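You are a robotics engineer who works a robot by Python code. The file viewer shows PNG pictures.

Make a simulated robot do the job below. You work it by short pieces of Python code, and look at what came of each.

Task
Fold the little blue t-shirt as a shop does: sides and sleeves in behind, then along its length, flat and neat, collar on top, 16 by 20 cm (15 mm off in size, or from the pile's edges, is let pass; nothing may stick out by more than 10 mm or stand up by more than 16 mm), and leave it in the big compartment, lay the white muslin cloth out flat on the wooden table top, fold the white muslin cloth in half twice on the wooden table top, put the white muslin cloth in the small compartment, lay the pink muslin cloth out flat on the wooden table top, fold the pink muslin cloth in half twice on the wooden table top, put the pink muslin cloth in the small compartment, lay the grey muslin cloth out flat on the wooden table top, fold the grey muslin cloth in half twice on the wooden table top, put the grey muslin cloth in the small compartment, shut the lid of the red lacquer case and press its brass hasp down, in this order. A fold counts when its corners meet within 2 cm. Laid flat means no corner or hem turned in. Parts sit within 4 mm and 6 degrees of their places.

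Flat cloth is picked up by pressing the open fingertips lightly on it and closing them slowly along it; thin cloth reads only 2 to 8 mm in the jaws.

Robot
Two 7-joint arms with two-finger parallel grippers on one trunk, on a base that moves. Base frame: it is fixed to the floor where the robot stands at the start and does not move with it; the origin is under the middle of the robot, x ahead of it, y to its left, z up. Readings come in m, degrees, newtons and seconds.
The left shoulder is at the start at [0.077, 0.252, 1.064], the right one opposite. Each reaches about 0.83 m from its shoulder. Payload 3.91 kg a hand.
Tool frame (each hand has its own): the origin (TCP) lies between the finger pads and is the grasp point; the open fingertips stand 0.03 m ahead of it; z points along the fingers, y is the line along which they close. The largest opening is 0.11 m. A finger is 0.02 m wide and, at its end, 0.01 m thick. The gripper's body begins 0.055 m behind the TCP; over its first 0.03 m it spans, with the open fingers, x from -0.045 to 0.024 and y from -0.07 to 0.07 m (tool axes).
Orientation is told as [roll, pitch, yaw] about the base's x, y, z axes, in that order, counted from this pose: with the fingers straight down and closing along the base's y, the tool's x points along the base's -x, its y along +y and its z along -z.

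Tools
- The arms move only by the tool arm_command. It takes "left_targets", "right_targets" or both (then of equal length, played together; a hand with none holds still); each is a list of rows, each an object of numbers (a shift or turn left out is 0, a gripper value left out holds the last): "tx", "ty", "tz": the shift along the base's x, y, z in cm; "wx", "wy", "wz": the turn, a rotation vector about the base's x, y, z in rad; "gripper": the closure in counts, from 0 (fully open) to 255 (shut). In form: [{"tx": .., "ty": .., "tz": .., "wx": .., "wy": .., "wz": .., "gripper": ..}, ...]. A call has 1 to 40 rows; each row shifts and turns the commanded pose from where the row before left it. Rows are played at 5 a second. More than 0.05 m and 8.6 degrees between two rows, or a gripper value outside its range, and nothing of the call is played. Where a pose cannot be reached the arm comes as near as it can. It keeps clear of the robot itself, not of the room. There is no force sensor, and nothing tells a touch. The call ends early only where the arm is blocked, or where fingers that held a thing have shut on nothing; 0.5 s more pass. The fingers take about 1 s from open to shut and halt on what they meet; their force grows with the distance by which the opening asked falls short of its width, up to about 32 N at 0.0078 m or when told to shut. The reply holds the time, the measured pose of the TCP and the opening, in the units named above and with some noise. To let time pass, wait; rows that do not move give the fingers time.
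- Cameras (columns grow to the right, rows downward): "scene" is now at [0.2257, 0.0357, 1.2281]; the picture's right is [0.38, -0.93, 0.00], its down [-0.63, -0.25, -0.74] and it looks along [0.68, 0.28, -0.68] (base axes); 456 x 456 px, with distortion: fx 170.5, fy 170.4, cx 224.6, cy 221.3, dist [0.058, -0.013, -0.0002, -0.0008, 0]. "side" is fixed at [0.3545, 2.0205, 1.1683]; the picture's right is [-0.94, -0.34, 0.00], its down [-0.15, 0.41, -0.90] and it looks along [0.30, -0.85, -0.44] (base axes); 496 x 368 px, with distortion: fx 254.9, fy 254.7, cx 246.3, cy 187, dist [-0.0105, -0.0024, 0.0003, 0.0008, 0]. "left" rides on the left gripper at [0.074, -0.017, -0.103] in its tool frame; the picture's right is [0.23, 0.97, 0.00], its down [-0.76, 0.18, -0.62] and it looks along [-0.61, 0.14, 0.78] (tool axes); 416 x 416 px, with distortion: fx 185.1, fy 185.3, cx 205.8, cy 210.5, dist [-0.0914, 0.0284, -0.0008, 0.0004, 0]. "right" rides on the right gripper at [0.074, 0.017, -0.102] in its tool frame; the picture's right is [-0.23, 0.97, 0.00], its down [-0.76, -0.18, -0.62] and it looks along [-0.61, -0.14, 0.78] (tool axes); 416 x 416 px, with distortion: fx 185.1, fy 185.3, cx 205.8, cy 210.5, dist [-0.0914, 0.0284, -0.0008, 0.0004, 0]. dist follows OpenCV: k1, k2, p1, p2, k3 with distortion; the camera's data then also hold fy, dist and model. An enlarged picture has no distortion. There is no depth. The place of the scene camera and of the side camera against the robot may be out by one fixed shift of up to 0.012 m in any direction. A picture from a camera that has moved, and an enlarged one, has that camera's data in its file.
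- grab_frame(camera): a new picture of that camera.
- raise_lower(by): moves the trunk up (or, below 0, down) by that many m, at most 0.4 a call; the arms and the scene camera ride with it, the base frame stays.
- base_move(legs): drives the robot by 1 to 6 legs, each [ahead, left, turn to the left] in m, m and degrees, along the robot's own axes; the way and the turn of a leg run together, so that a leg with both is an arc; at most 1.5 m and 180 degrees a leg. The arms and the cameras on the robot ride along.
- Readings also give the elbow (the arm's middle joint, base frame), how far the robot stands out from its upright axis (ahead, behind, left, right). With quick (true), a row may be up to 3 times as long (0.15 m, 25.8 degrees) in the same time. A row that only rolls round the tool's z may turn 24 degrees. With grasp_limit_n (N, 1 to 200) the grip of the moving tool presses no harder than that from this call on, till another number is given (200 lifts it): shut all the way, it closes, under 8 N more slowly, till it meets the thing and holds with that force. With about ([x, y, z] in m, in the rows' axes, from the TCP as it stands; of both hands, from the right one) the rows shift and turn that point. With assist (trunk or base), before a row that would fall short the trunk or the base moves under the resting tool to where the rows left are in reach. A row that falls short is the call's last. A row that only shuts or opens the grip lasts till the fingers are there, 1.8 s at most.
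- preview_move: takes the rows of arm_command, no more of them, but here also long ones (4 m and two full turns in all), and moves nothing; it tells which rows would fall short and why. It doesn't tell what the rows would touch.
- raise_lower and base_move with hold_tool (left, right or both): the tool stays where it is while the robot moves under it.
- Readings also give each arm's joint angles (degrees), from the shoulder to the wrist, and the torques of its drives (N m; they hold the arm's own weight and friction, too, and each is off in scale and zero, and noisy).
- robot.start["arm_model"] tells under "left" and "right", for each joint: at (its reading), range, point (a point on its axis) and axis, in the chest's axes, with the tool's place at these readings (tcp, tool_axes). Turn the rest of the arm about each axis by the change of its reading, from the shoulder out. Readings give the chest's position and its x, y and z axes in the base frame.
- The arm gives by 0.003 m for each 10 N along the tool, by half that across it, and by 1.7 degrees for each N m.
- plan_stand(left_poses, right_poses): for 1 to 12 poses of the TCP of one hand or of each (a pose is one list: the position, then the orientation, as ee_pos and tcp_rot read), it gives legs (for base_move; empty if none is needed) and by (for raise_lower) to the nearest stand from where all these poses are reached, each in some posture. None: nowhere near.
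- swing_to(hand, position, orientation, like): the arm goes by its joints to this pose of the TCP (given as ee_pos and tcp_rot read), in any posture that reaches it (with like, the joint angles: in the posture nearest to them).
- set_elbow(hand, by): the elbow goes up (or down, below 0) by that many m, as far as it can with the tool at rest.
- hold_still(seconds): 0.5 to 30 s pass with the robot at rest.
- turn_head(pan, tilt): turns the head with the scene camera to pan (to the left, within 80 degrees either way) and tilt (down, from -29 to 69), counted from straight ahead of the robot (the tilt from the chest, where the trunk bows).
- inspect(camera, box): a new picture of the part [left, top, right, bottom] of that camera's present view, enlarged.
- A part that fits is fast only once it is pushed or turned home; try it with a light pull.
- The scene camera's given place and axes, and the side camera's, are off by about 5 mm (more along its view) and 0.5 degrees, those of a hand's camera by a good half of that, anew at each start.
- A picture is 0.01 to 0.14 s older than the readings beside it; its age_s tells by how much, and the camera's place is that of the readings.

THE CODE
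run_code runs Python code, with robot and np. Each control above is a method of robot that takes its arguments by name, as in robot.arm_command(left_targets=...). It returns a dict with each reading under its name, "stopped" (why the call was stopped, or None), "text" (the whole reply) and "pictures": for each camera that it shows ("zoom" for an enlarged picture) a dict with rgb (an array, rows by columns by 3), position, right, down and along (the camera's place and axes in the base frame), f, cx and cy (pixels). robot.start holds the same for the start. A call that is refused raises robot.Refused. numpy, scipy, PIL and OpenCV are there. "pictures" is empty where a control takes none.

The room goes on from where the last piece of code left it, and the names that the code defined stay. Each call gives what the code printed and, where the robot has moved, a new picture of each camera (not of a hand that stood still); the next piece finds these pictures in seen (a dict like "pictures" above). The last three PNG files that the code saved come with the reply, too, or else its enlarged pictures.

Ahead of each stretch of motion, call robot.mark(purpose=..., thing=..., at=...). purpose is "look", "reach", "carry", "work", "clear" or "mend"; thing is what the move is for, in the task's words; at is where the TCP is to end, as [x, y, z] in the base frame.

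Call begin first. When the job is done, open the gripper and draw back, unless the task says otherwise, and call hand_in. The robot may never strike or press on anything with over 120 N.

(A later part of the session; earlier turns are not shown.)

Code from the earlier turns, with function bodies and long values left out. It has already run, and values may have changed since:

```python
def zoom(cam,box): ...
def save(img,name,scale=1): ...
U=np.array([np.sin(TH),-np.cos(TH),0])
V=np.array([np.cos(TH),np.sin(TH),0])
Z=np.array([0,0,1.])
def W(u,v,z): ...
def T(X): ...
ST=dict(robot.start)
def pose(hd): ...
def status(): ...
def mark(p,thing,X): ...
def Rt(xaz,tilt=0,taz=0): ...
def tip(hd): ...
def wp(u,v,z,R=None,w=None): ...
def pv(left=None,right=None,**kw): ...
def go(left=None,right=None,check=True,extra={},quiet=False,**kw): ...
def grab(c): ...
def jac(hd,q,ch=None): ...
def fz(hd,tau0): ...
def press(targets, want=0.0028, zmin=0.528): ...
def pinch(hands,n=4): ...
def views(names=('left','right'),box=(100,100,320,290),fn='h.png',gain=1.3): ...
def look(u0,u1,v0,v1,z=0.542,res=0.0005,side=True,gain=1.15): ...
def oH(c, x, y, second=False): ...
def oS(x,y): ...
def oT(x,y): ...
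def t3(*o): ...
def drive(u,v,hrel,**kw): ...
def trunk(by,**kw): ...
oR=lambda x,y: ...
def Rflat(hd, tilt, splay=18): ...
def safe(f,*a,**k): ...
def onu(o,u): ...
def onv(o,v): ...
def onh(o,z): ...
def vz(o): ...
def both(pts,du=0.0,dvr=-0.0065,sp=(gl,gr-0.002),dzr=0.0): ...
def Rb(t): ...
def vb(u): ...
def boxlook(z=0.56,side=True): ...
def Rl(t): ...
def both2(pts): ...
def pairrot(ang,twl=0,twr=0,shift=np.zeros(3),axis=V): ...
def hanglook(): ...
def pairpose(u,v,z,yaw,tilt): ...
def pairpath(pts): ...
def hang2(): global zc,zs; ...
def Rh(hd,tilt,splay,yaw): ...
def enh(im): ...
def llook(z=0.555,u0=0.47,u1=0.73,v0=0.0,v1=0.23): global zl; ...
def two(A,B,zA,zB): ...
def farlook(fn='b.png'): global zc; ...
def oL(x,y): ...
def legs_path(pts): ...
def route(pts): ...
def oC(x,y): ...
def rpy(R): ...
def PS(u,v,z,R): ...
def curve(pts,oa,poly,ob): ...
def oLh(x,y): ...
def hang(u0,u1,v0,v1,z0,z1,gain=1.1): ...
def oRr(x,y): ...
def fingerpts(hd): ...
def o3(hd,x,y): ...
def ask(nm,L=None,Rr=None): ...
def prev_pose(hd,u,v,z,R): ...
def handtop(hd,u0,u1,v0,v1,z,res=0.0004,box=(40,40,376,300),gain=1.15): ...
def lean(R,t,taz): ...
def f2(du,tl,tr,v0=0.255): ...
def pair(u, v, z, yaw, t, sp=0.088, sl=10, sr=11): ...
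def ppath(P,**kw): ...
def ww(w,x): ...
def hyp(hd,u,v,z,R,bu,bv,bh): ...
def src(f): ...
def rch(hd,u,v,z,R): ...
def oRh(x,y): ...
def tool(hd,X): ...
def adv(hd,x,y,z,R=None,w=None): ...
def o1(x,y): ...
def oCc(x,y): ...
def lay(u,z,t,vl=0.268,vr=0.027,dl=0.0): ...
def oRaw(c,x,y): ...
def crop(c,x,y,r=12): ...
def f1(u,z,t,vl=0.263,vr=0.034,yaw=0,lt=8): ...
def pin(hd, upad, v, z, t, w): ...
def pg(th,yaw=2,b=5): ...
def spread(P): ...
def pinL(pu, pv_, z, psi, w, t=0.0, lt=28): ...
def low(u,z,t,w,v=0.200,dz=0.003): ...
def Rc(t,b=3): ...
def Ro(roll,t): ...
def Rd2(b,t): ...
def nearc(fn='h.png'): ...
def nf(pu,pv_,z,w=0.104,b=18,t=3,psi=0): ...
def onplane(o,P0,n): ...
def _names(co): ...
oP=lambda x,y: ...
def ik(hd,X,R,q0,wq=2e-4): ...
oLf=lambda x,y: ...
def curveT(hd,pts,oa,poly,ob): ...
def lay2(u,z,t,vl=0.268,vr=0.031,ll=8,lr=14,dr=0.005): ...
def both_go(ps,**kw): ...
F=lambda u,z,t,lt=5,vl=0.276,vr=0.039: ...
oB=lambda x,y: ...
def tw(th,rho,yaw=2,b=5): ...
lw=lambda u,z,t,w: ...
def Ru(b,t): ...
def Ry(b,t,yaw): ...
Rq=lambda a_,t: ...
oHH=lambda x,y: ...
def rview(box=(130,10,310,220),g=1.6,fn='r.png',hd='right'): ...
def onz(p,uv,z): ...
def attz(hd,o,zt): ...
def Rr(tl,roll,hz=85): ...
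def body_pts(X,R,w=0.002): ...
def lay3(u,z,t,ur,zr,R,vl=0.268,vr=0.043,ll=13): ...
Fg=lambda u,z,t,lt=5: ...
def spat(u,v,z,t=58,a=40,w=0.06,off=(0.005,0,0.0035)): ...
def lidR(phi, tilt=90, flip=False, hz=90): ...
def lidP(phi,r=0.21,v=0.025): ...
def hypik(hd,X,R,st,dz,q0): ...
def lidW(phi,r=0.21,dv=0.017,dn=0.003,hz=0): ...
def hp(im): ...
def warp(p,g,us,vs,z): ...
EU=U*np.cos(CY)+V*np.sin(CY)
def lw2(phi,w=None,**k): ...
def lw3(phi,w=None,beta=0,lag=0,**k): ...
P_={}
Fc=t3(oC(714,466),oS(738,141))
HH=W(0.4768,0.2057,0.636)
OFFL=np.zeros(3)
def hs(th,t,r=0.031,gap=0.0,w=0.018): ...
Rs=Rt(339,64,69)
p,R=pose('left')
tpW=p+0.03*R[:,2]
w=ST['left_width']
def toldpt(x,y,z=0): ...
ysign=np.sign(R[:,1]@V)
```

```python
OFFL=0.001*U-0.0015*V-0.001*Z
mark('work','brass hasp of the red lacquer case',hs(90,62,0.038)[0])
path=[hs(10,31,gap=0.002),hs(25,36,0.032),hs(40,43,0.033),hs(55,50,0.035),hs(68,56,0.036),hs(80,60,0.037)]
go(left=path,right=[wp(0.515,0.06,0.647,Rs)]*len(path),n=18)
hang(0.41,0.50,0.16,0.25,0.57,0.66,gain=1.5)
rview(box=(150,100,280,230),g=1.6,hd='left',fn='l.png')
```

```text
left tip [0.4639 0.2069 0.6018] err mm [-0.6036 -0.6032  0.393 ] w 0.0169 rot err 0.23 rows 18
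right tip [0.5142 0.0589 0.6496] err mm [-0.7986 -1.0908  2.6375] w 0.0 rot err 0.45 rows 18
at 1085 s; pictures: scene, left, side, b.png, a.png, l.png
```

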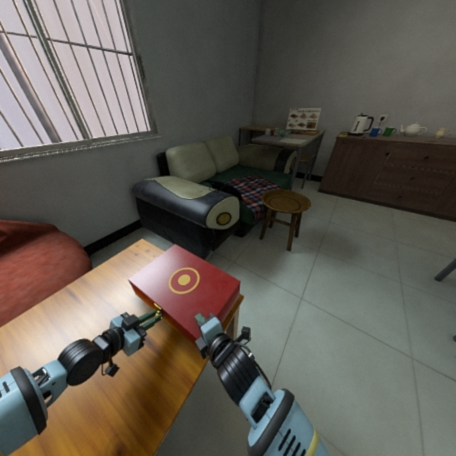

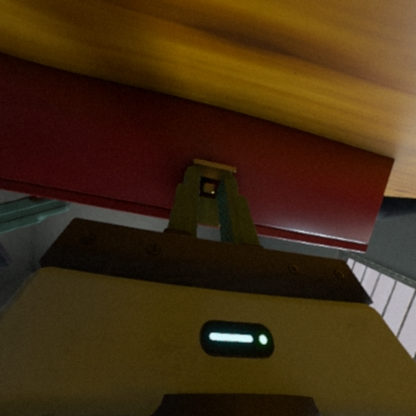

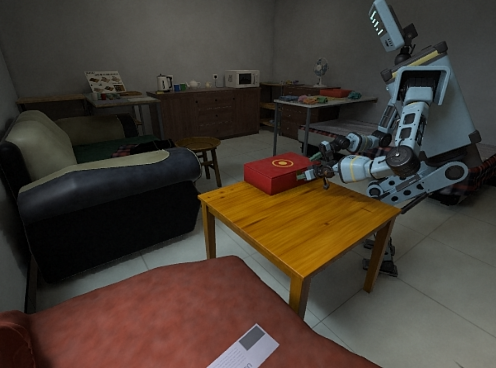

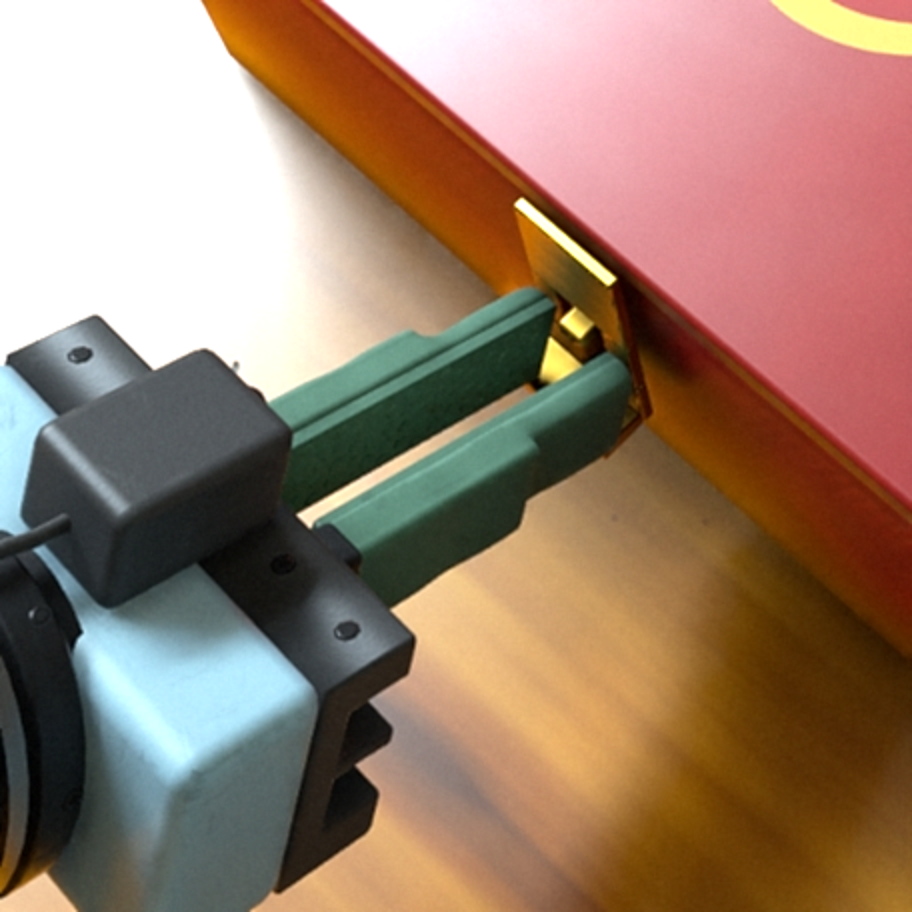

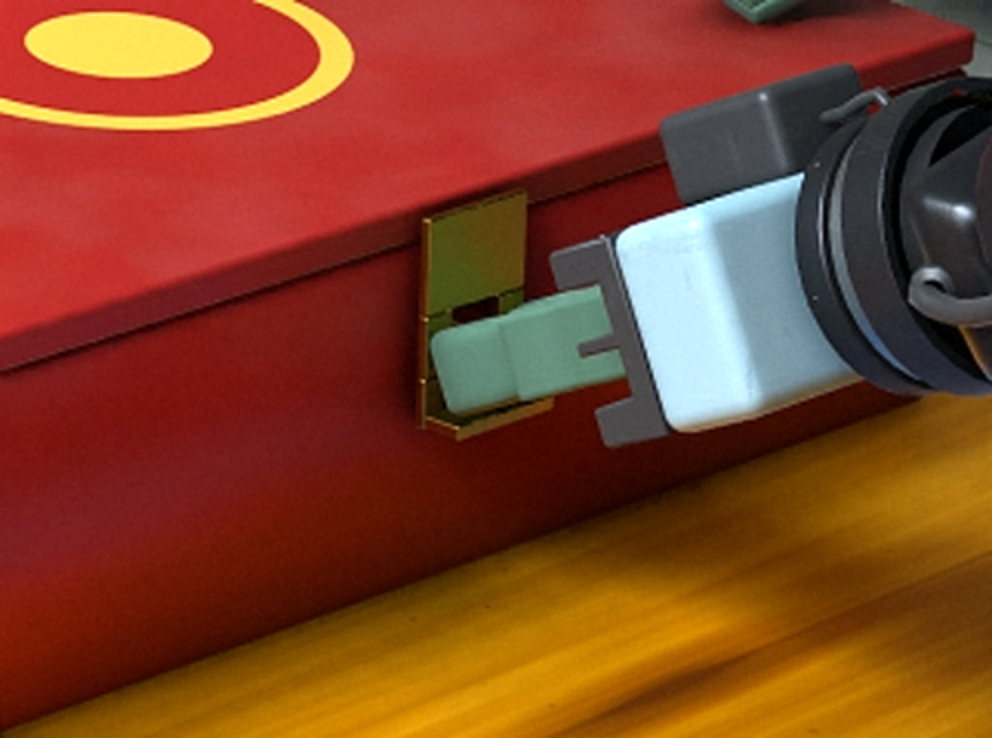

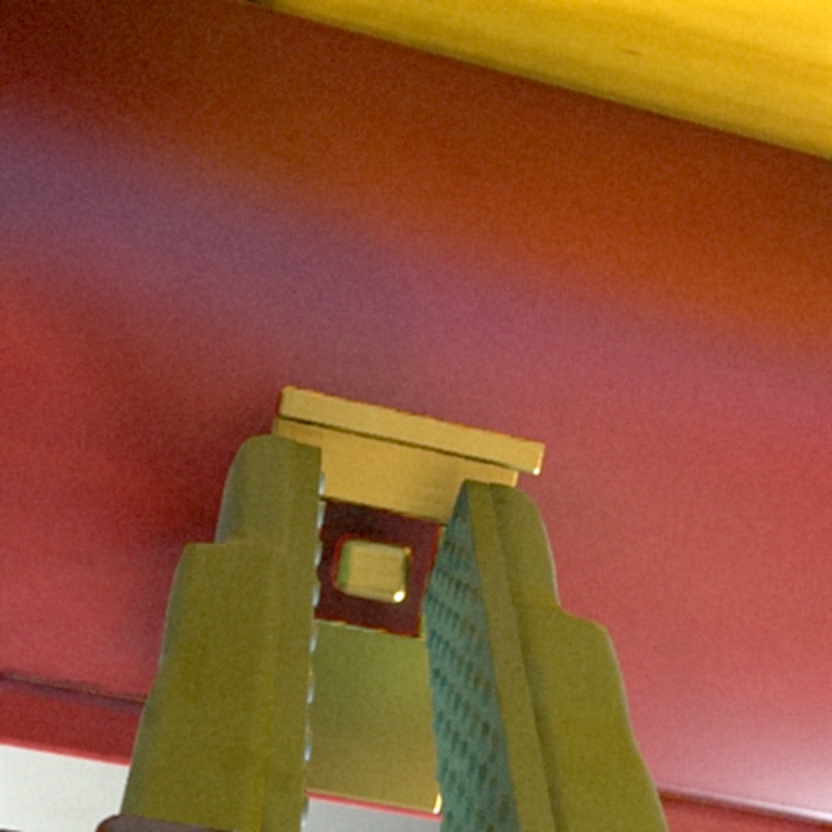

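```python
print('top+',t3(oC(517,207),oS(428,221)),'top-',t3(oC(613,283),oS(526,191)))
print('bot+ outer',onv(oS(425,418),0.2225),'bot+ inner',onv(oS(419,428),0.2225),'top+ side',onv(oS(428,221),0.2225))
print('tab+',t3(oS(457,438),oLh(543,445)),'tab-',t3(oC(607,457),oLh(284,388)),t3(oS(551,410),oLh(284,388)))
print('bot- ',onv(oC(651,414),0.189),'top-',onv(oC(618,277),0.189))
print('knob',t3(oC(580,338),oLh(340,595)))
print([ (th,T(hs(th,62,0.038)[0]).round(4)) for th in (85,90,93)])
```

```text
top+ (array([0.4747, 0.2221, 0.6376]), array([0., 0.])) top- (array([0.4742, 0.1891, 0.6379]), array([0.8, 0.8]))
bot+ outer [0.4696 0.2225 0.5875] bot+ inner [0.4712 0.2225 0.5842] top+ side [0.4744 0.2225 0.6378]
tab+ (array([0.4577, 0.2241, 0.5868]), array([0.1, 0.1])) tab- (array([0.4593, 0.1904, 0.5863]), array([0.6, 0.6])) (array([0.4568, 0.1912, 0.5864]), array([0.6, 0.6]))
bot-  [0.4713 0.189  0.586 ] top- [0.4761 0.189  0.6392]
knob (array([0.4687, 0.2031, 0.6104]), array([0.6, 0.6]))
[(85, array([0.4671, 0.2074, 0.5996])), (90, array([0.4696, 0.2074, 0.599 ])), (93, array([0.4711, 0.2073, 0.5987]))]
at 1085 s; pictures: none, as the robot has not moved
```

```python
go(left=[wp(0.4705,0.2074,0.6008,Rt(178.6,61,-1.4))],n=4)
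robot.hold_still(seconds=0.5)
hang(0.41,0.50,0.16,0.25,0.57,0.66,gain=1.5)
print(tip('left'),tip('right'))
```

```text
left tip [0.4673 0.2066 0.6   ] err mm [-3.2062 -0.7609 -0.7815] w 0.0169 rot err 0.3 rows 4
[0.4673 0.2066 0.6   ] [0.5145 0.0596 0.6498]
at 1087 s; pictures: scene, side, b.png, a.png
```

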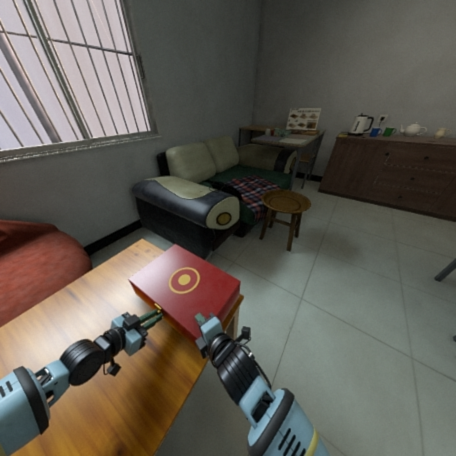

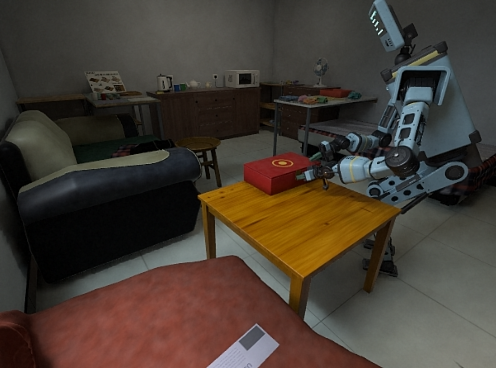

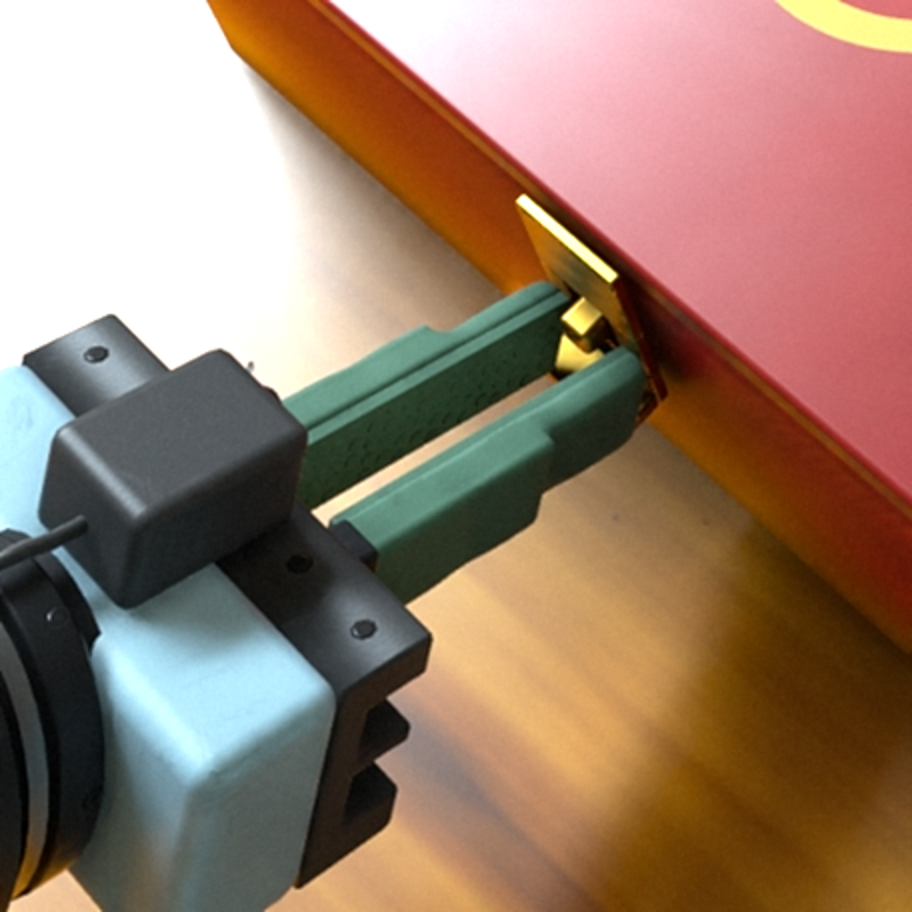

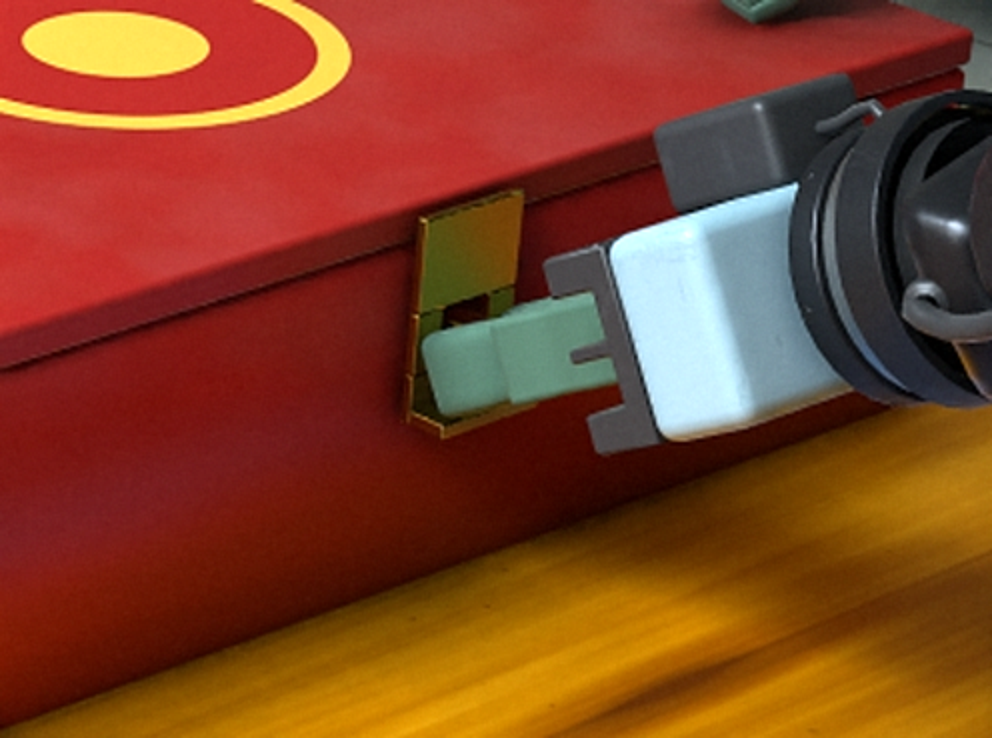

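```python
print('top+',onv(oS(424,219),0.2225),'bot+',onv(oS(410,414),0.2225))
mark('clear','brass hasp of the red lacquer case',W(0.32,0.21,0.74))
go(left=[wp(0.44,0.2075,0.617,Rt(178.6,59,-1.4),0.02),wp(0.38,0.209,0.67,Rt(178.6,45,-1.4),0.06),wp(0.32,0.21,0.74,Rt(178.6,32,-1.4),0.10)],
   right=[wp(0.512,0.052,0.675,Rs,0.004),wp(0.50,-0.02,0.725,Rt(335,60,69),0.055),wp(0.49,-0.10,0.76,Rt(328,52,66),0.10)],n=14)
robot.hold_still(seconds=2.0)
status()
hang(0.43,0.50,0.16,0.25,0.57,0.66,gain=1.5)
z=zoom('left',(150,110,270,230)); save(255*(np.clip(z['rgb']/255*1.8,0,1))**0.7,'l.png',2)
```

```text
top+ [0.4757 0.2225 0.6379] bot+ [0.4745 0.2225 0.5868]
left tip [0.3193 0.2094 0.7401] err mm [-0.6929 -0.57    0.1308] w 0.1001 rot err 0.14 rows 14
right tip [ 0.4895 -0.1009  0.7605] err mm [-0.4948 -0.9376  0.4817] w 0.1004 rot err 0.17 rows 14
t 1089.8 stopped None base [  0.1353  -0.2904 -61.7   ] chest [ 0.1898 -0.2614  1.0736] travel [-0.326, 0.188]
left [0.3035 0.2098 0.7656] w 0.1001 q [-11.3, 74.1, 20.3, 134.7, 58.8, -50.2, 10.8] elbow [-0.0986  0.2357  0.9849]
right [ 0.48   -0.1225  0.779 ] w 0.1004 q [28.2, 9.7, -40.5, 137.4, 0.4, -76.3, -76.1] elbow [ 0.3411 -0.5085  0.731 ]
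at 1092 s; pictures: scene, right, left, side, b.png, a.png, l.png
```

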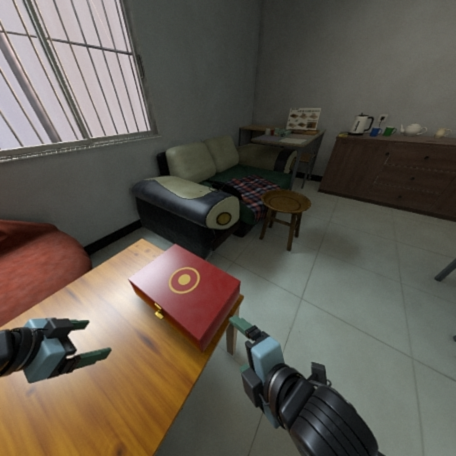

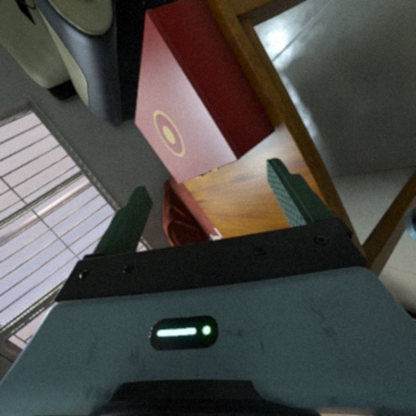

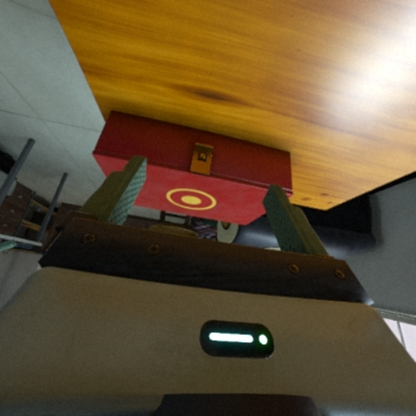

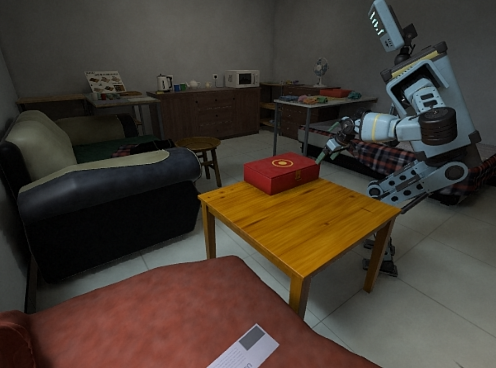

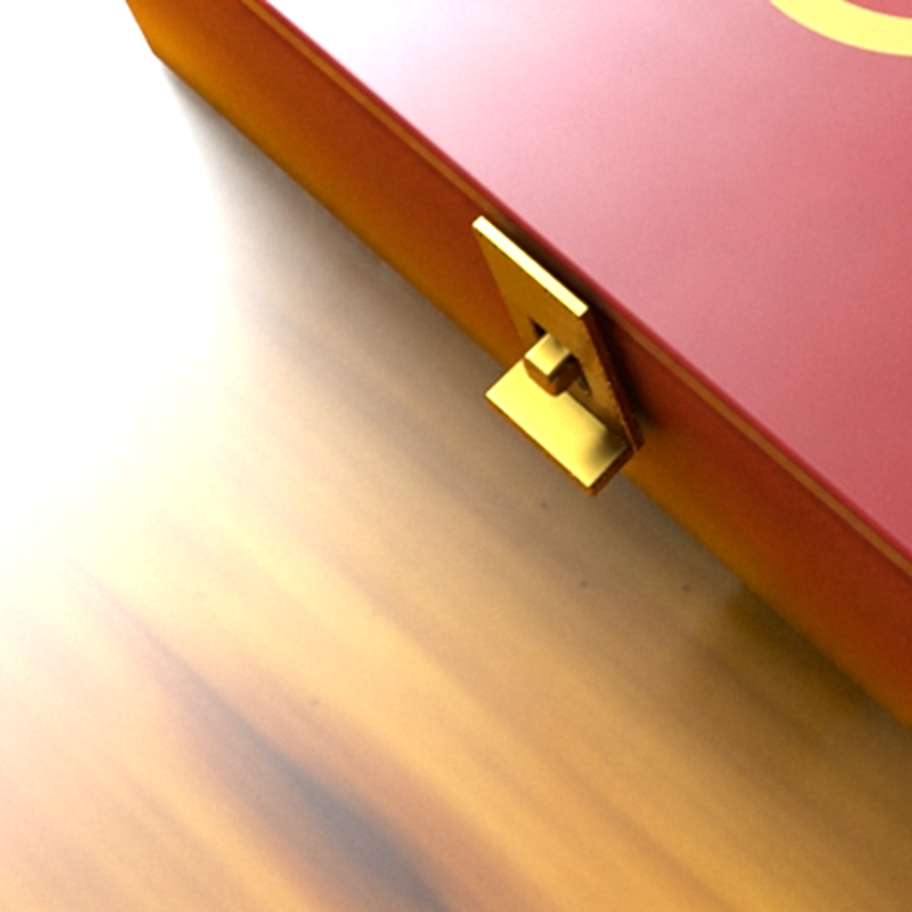

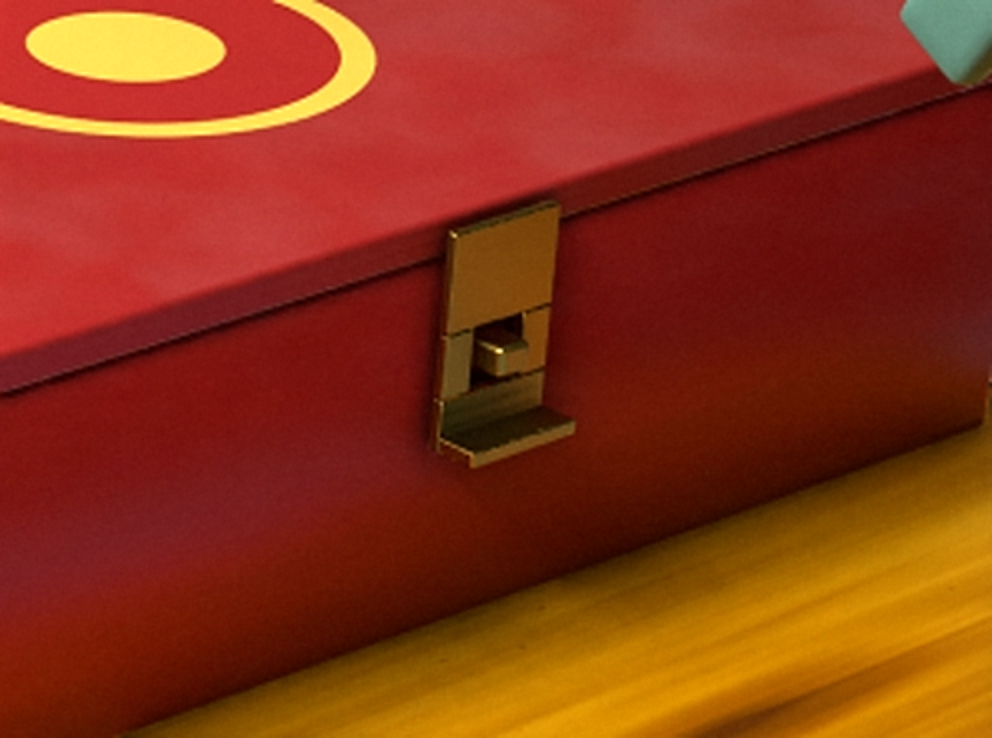

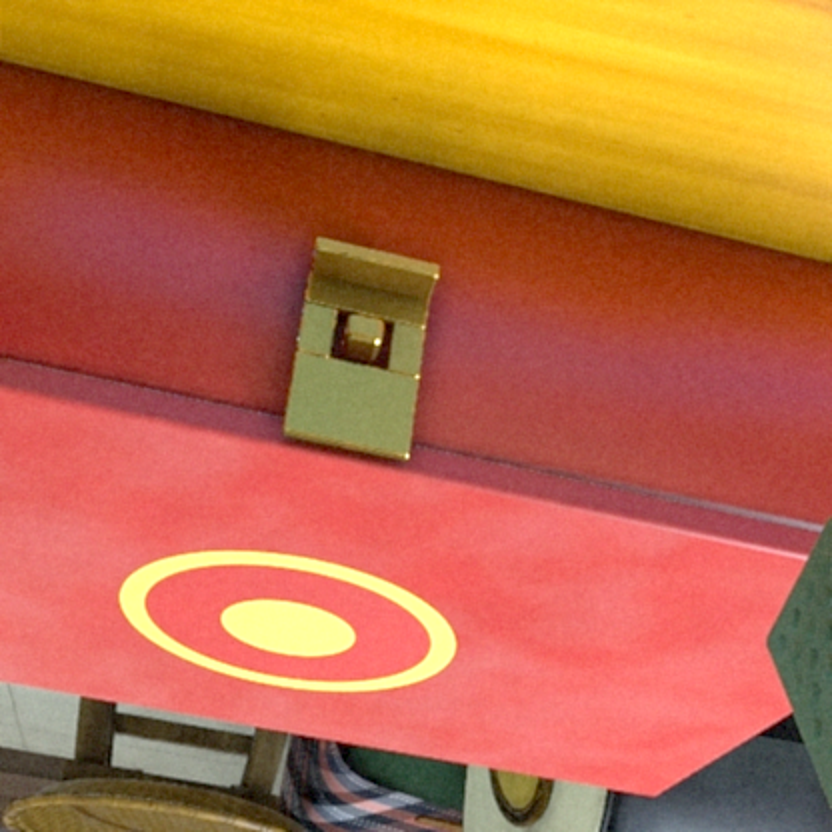

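```python
a=t3(oC(474,226),oS(454,237))[0]; b=t3(oC(581,316),oS(559,206))[0]; c=t3(oC(634,449),oS(542,406))[0]
print(a,b,c,'angle from upright',np.degrees(np.arctan2(b[0]-c[0],b[2]-c[2])).round(1))
print('side edge',onv(oS(454,237),a[1]),onv(oS(441,437),a[1]))
hang(0.40,0.80,-0.02,0.42,0.53,0.66,gain=1.3)
```

```text
[0.4756 0.2232 0.6373] [0.4746 0.19   0.6373] [0.4741 0.1893 0.5872] angle from upright 0.6
side edge [0.4755 0.2232 0.6373] [0.4739 0.2232 0.5884]
at 1092 s; pictures: b.png, a.png
```

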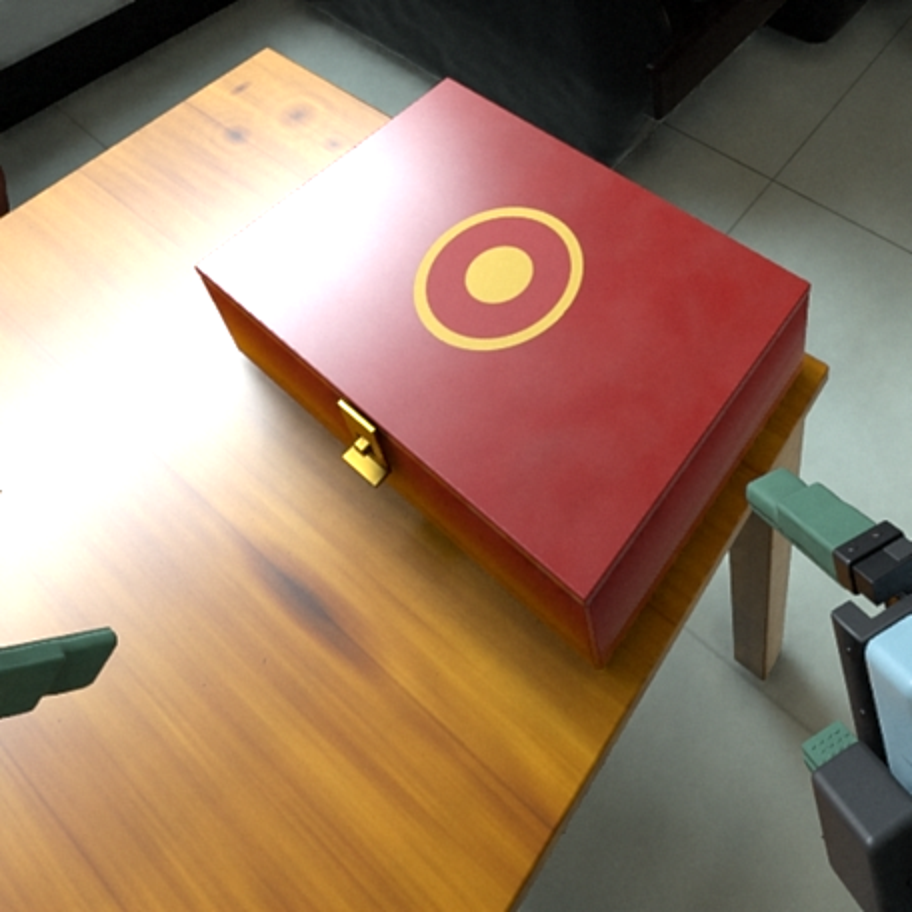

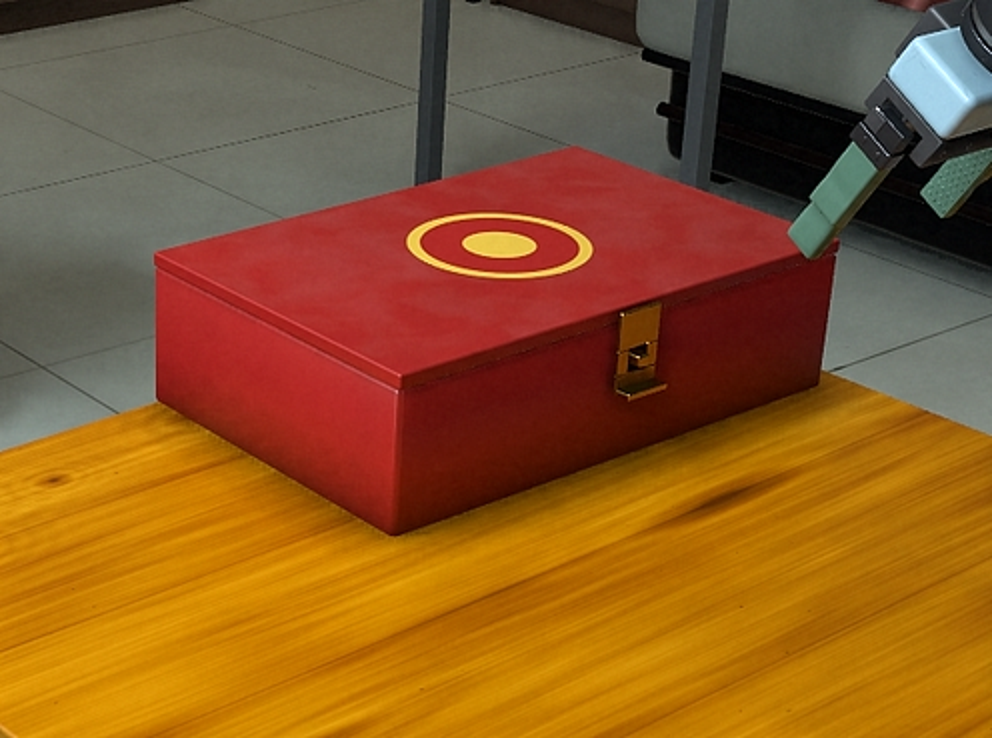

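Request:
hand_in()

```text
Handed in.
```

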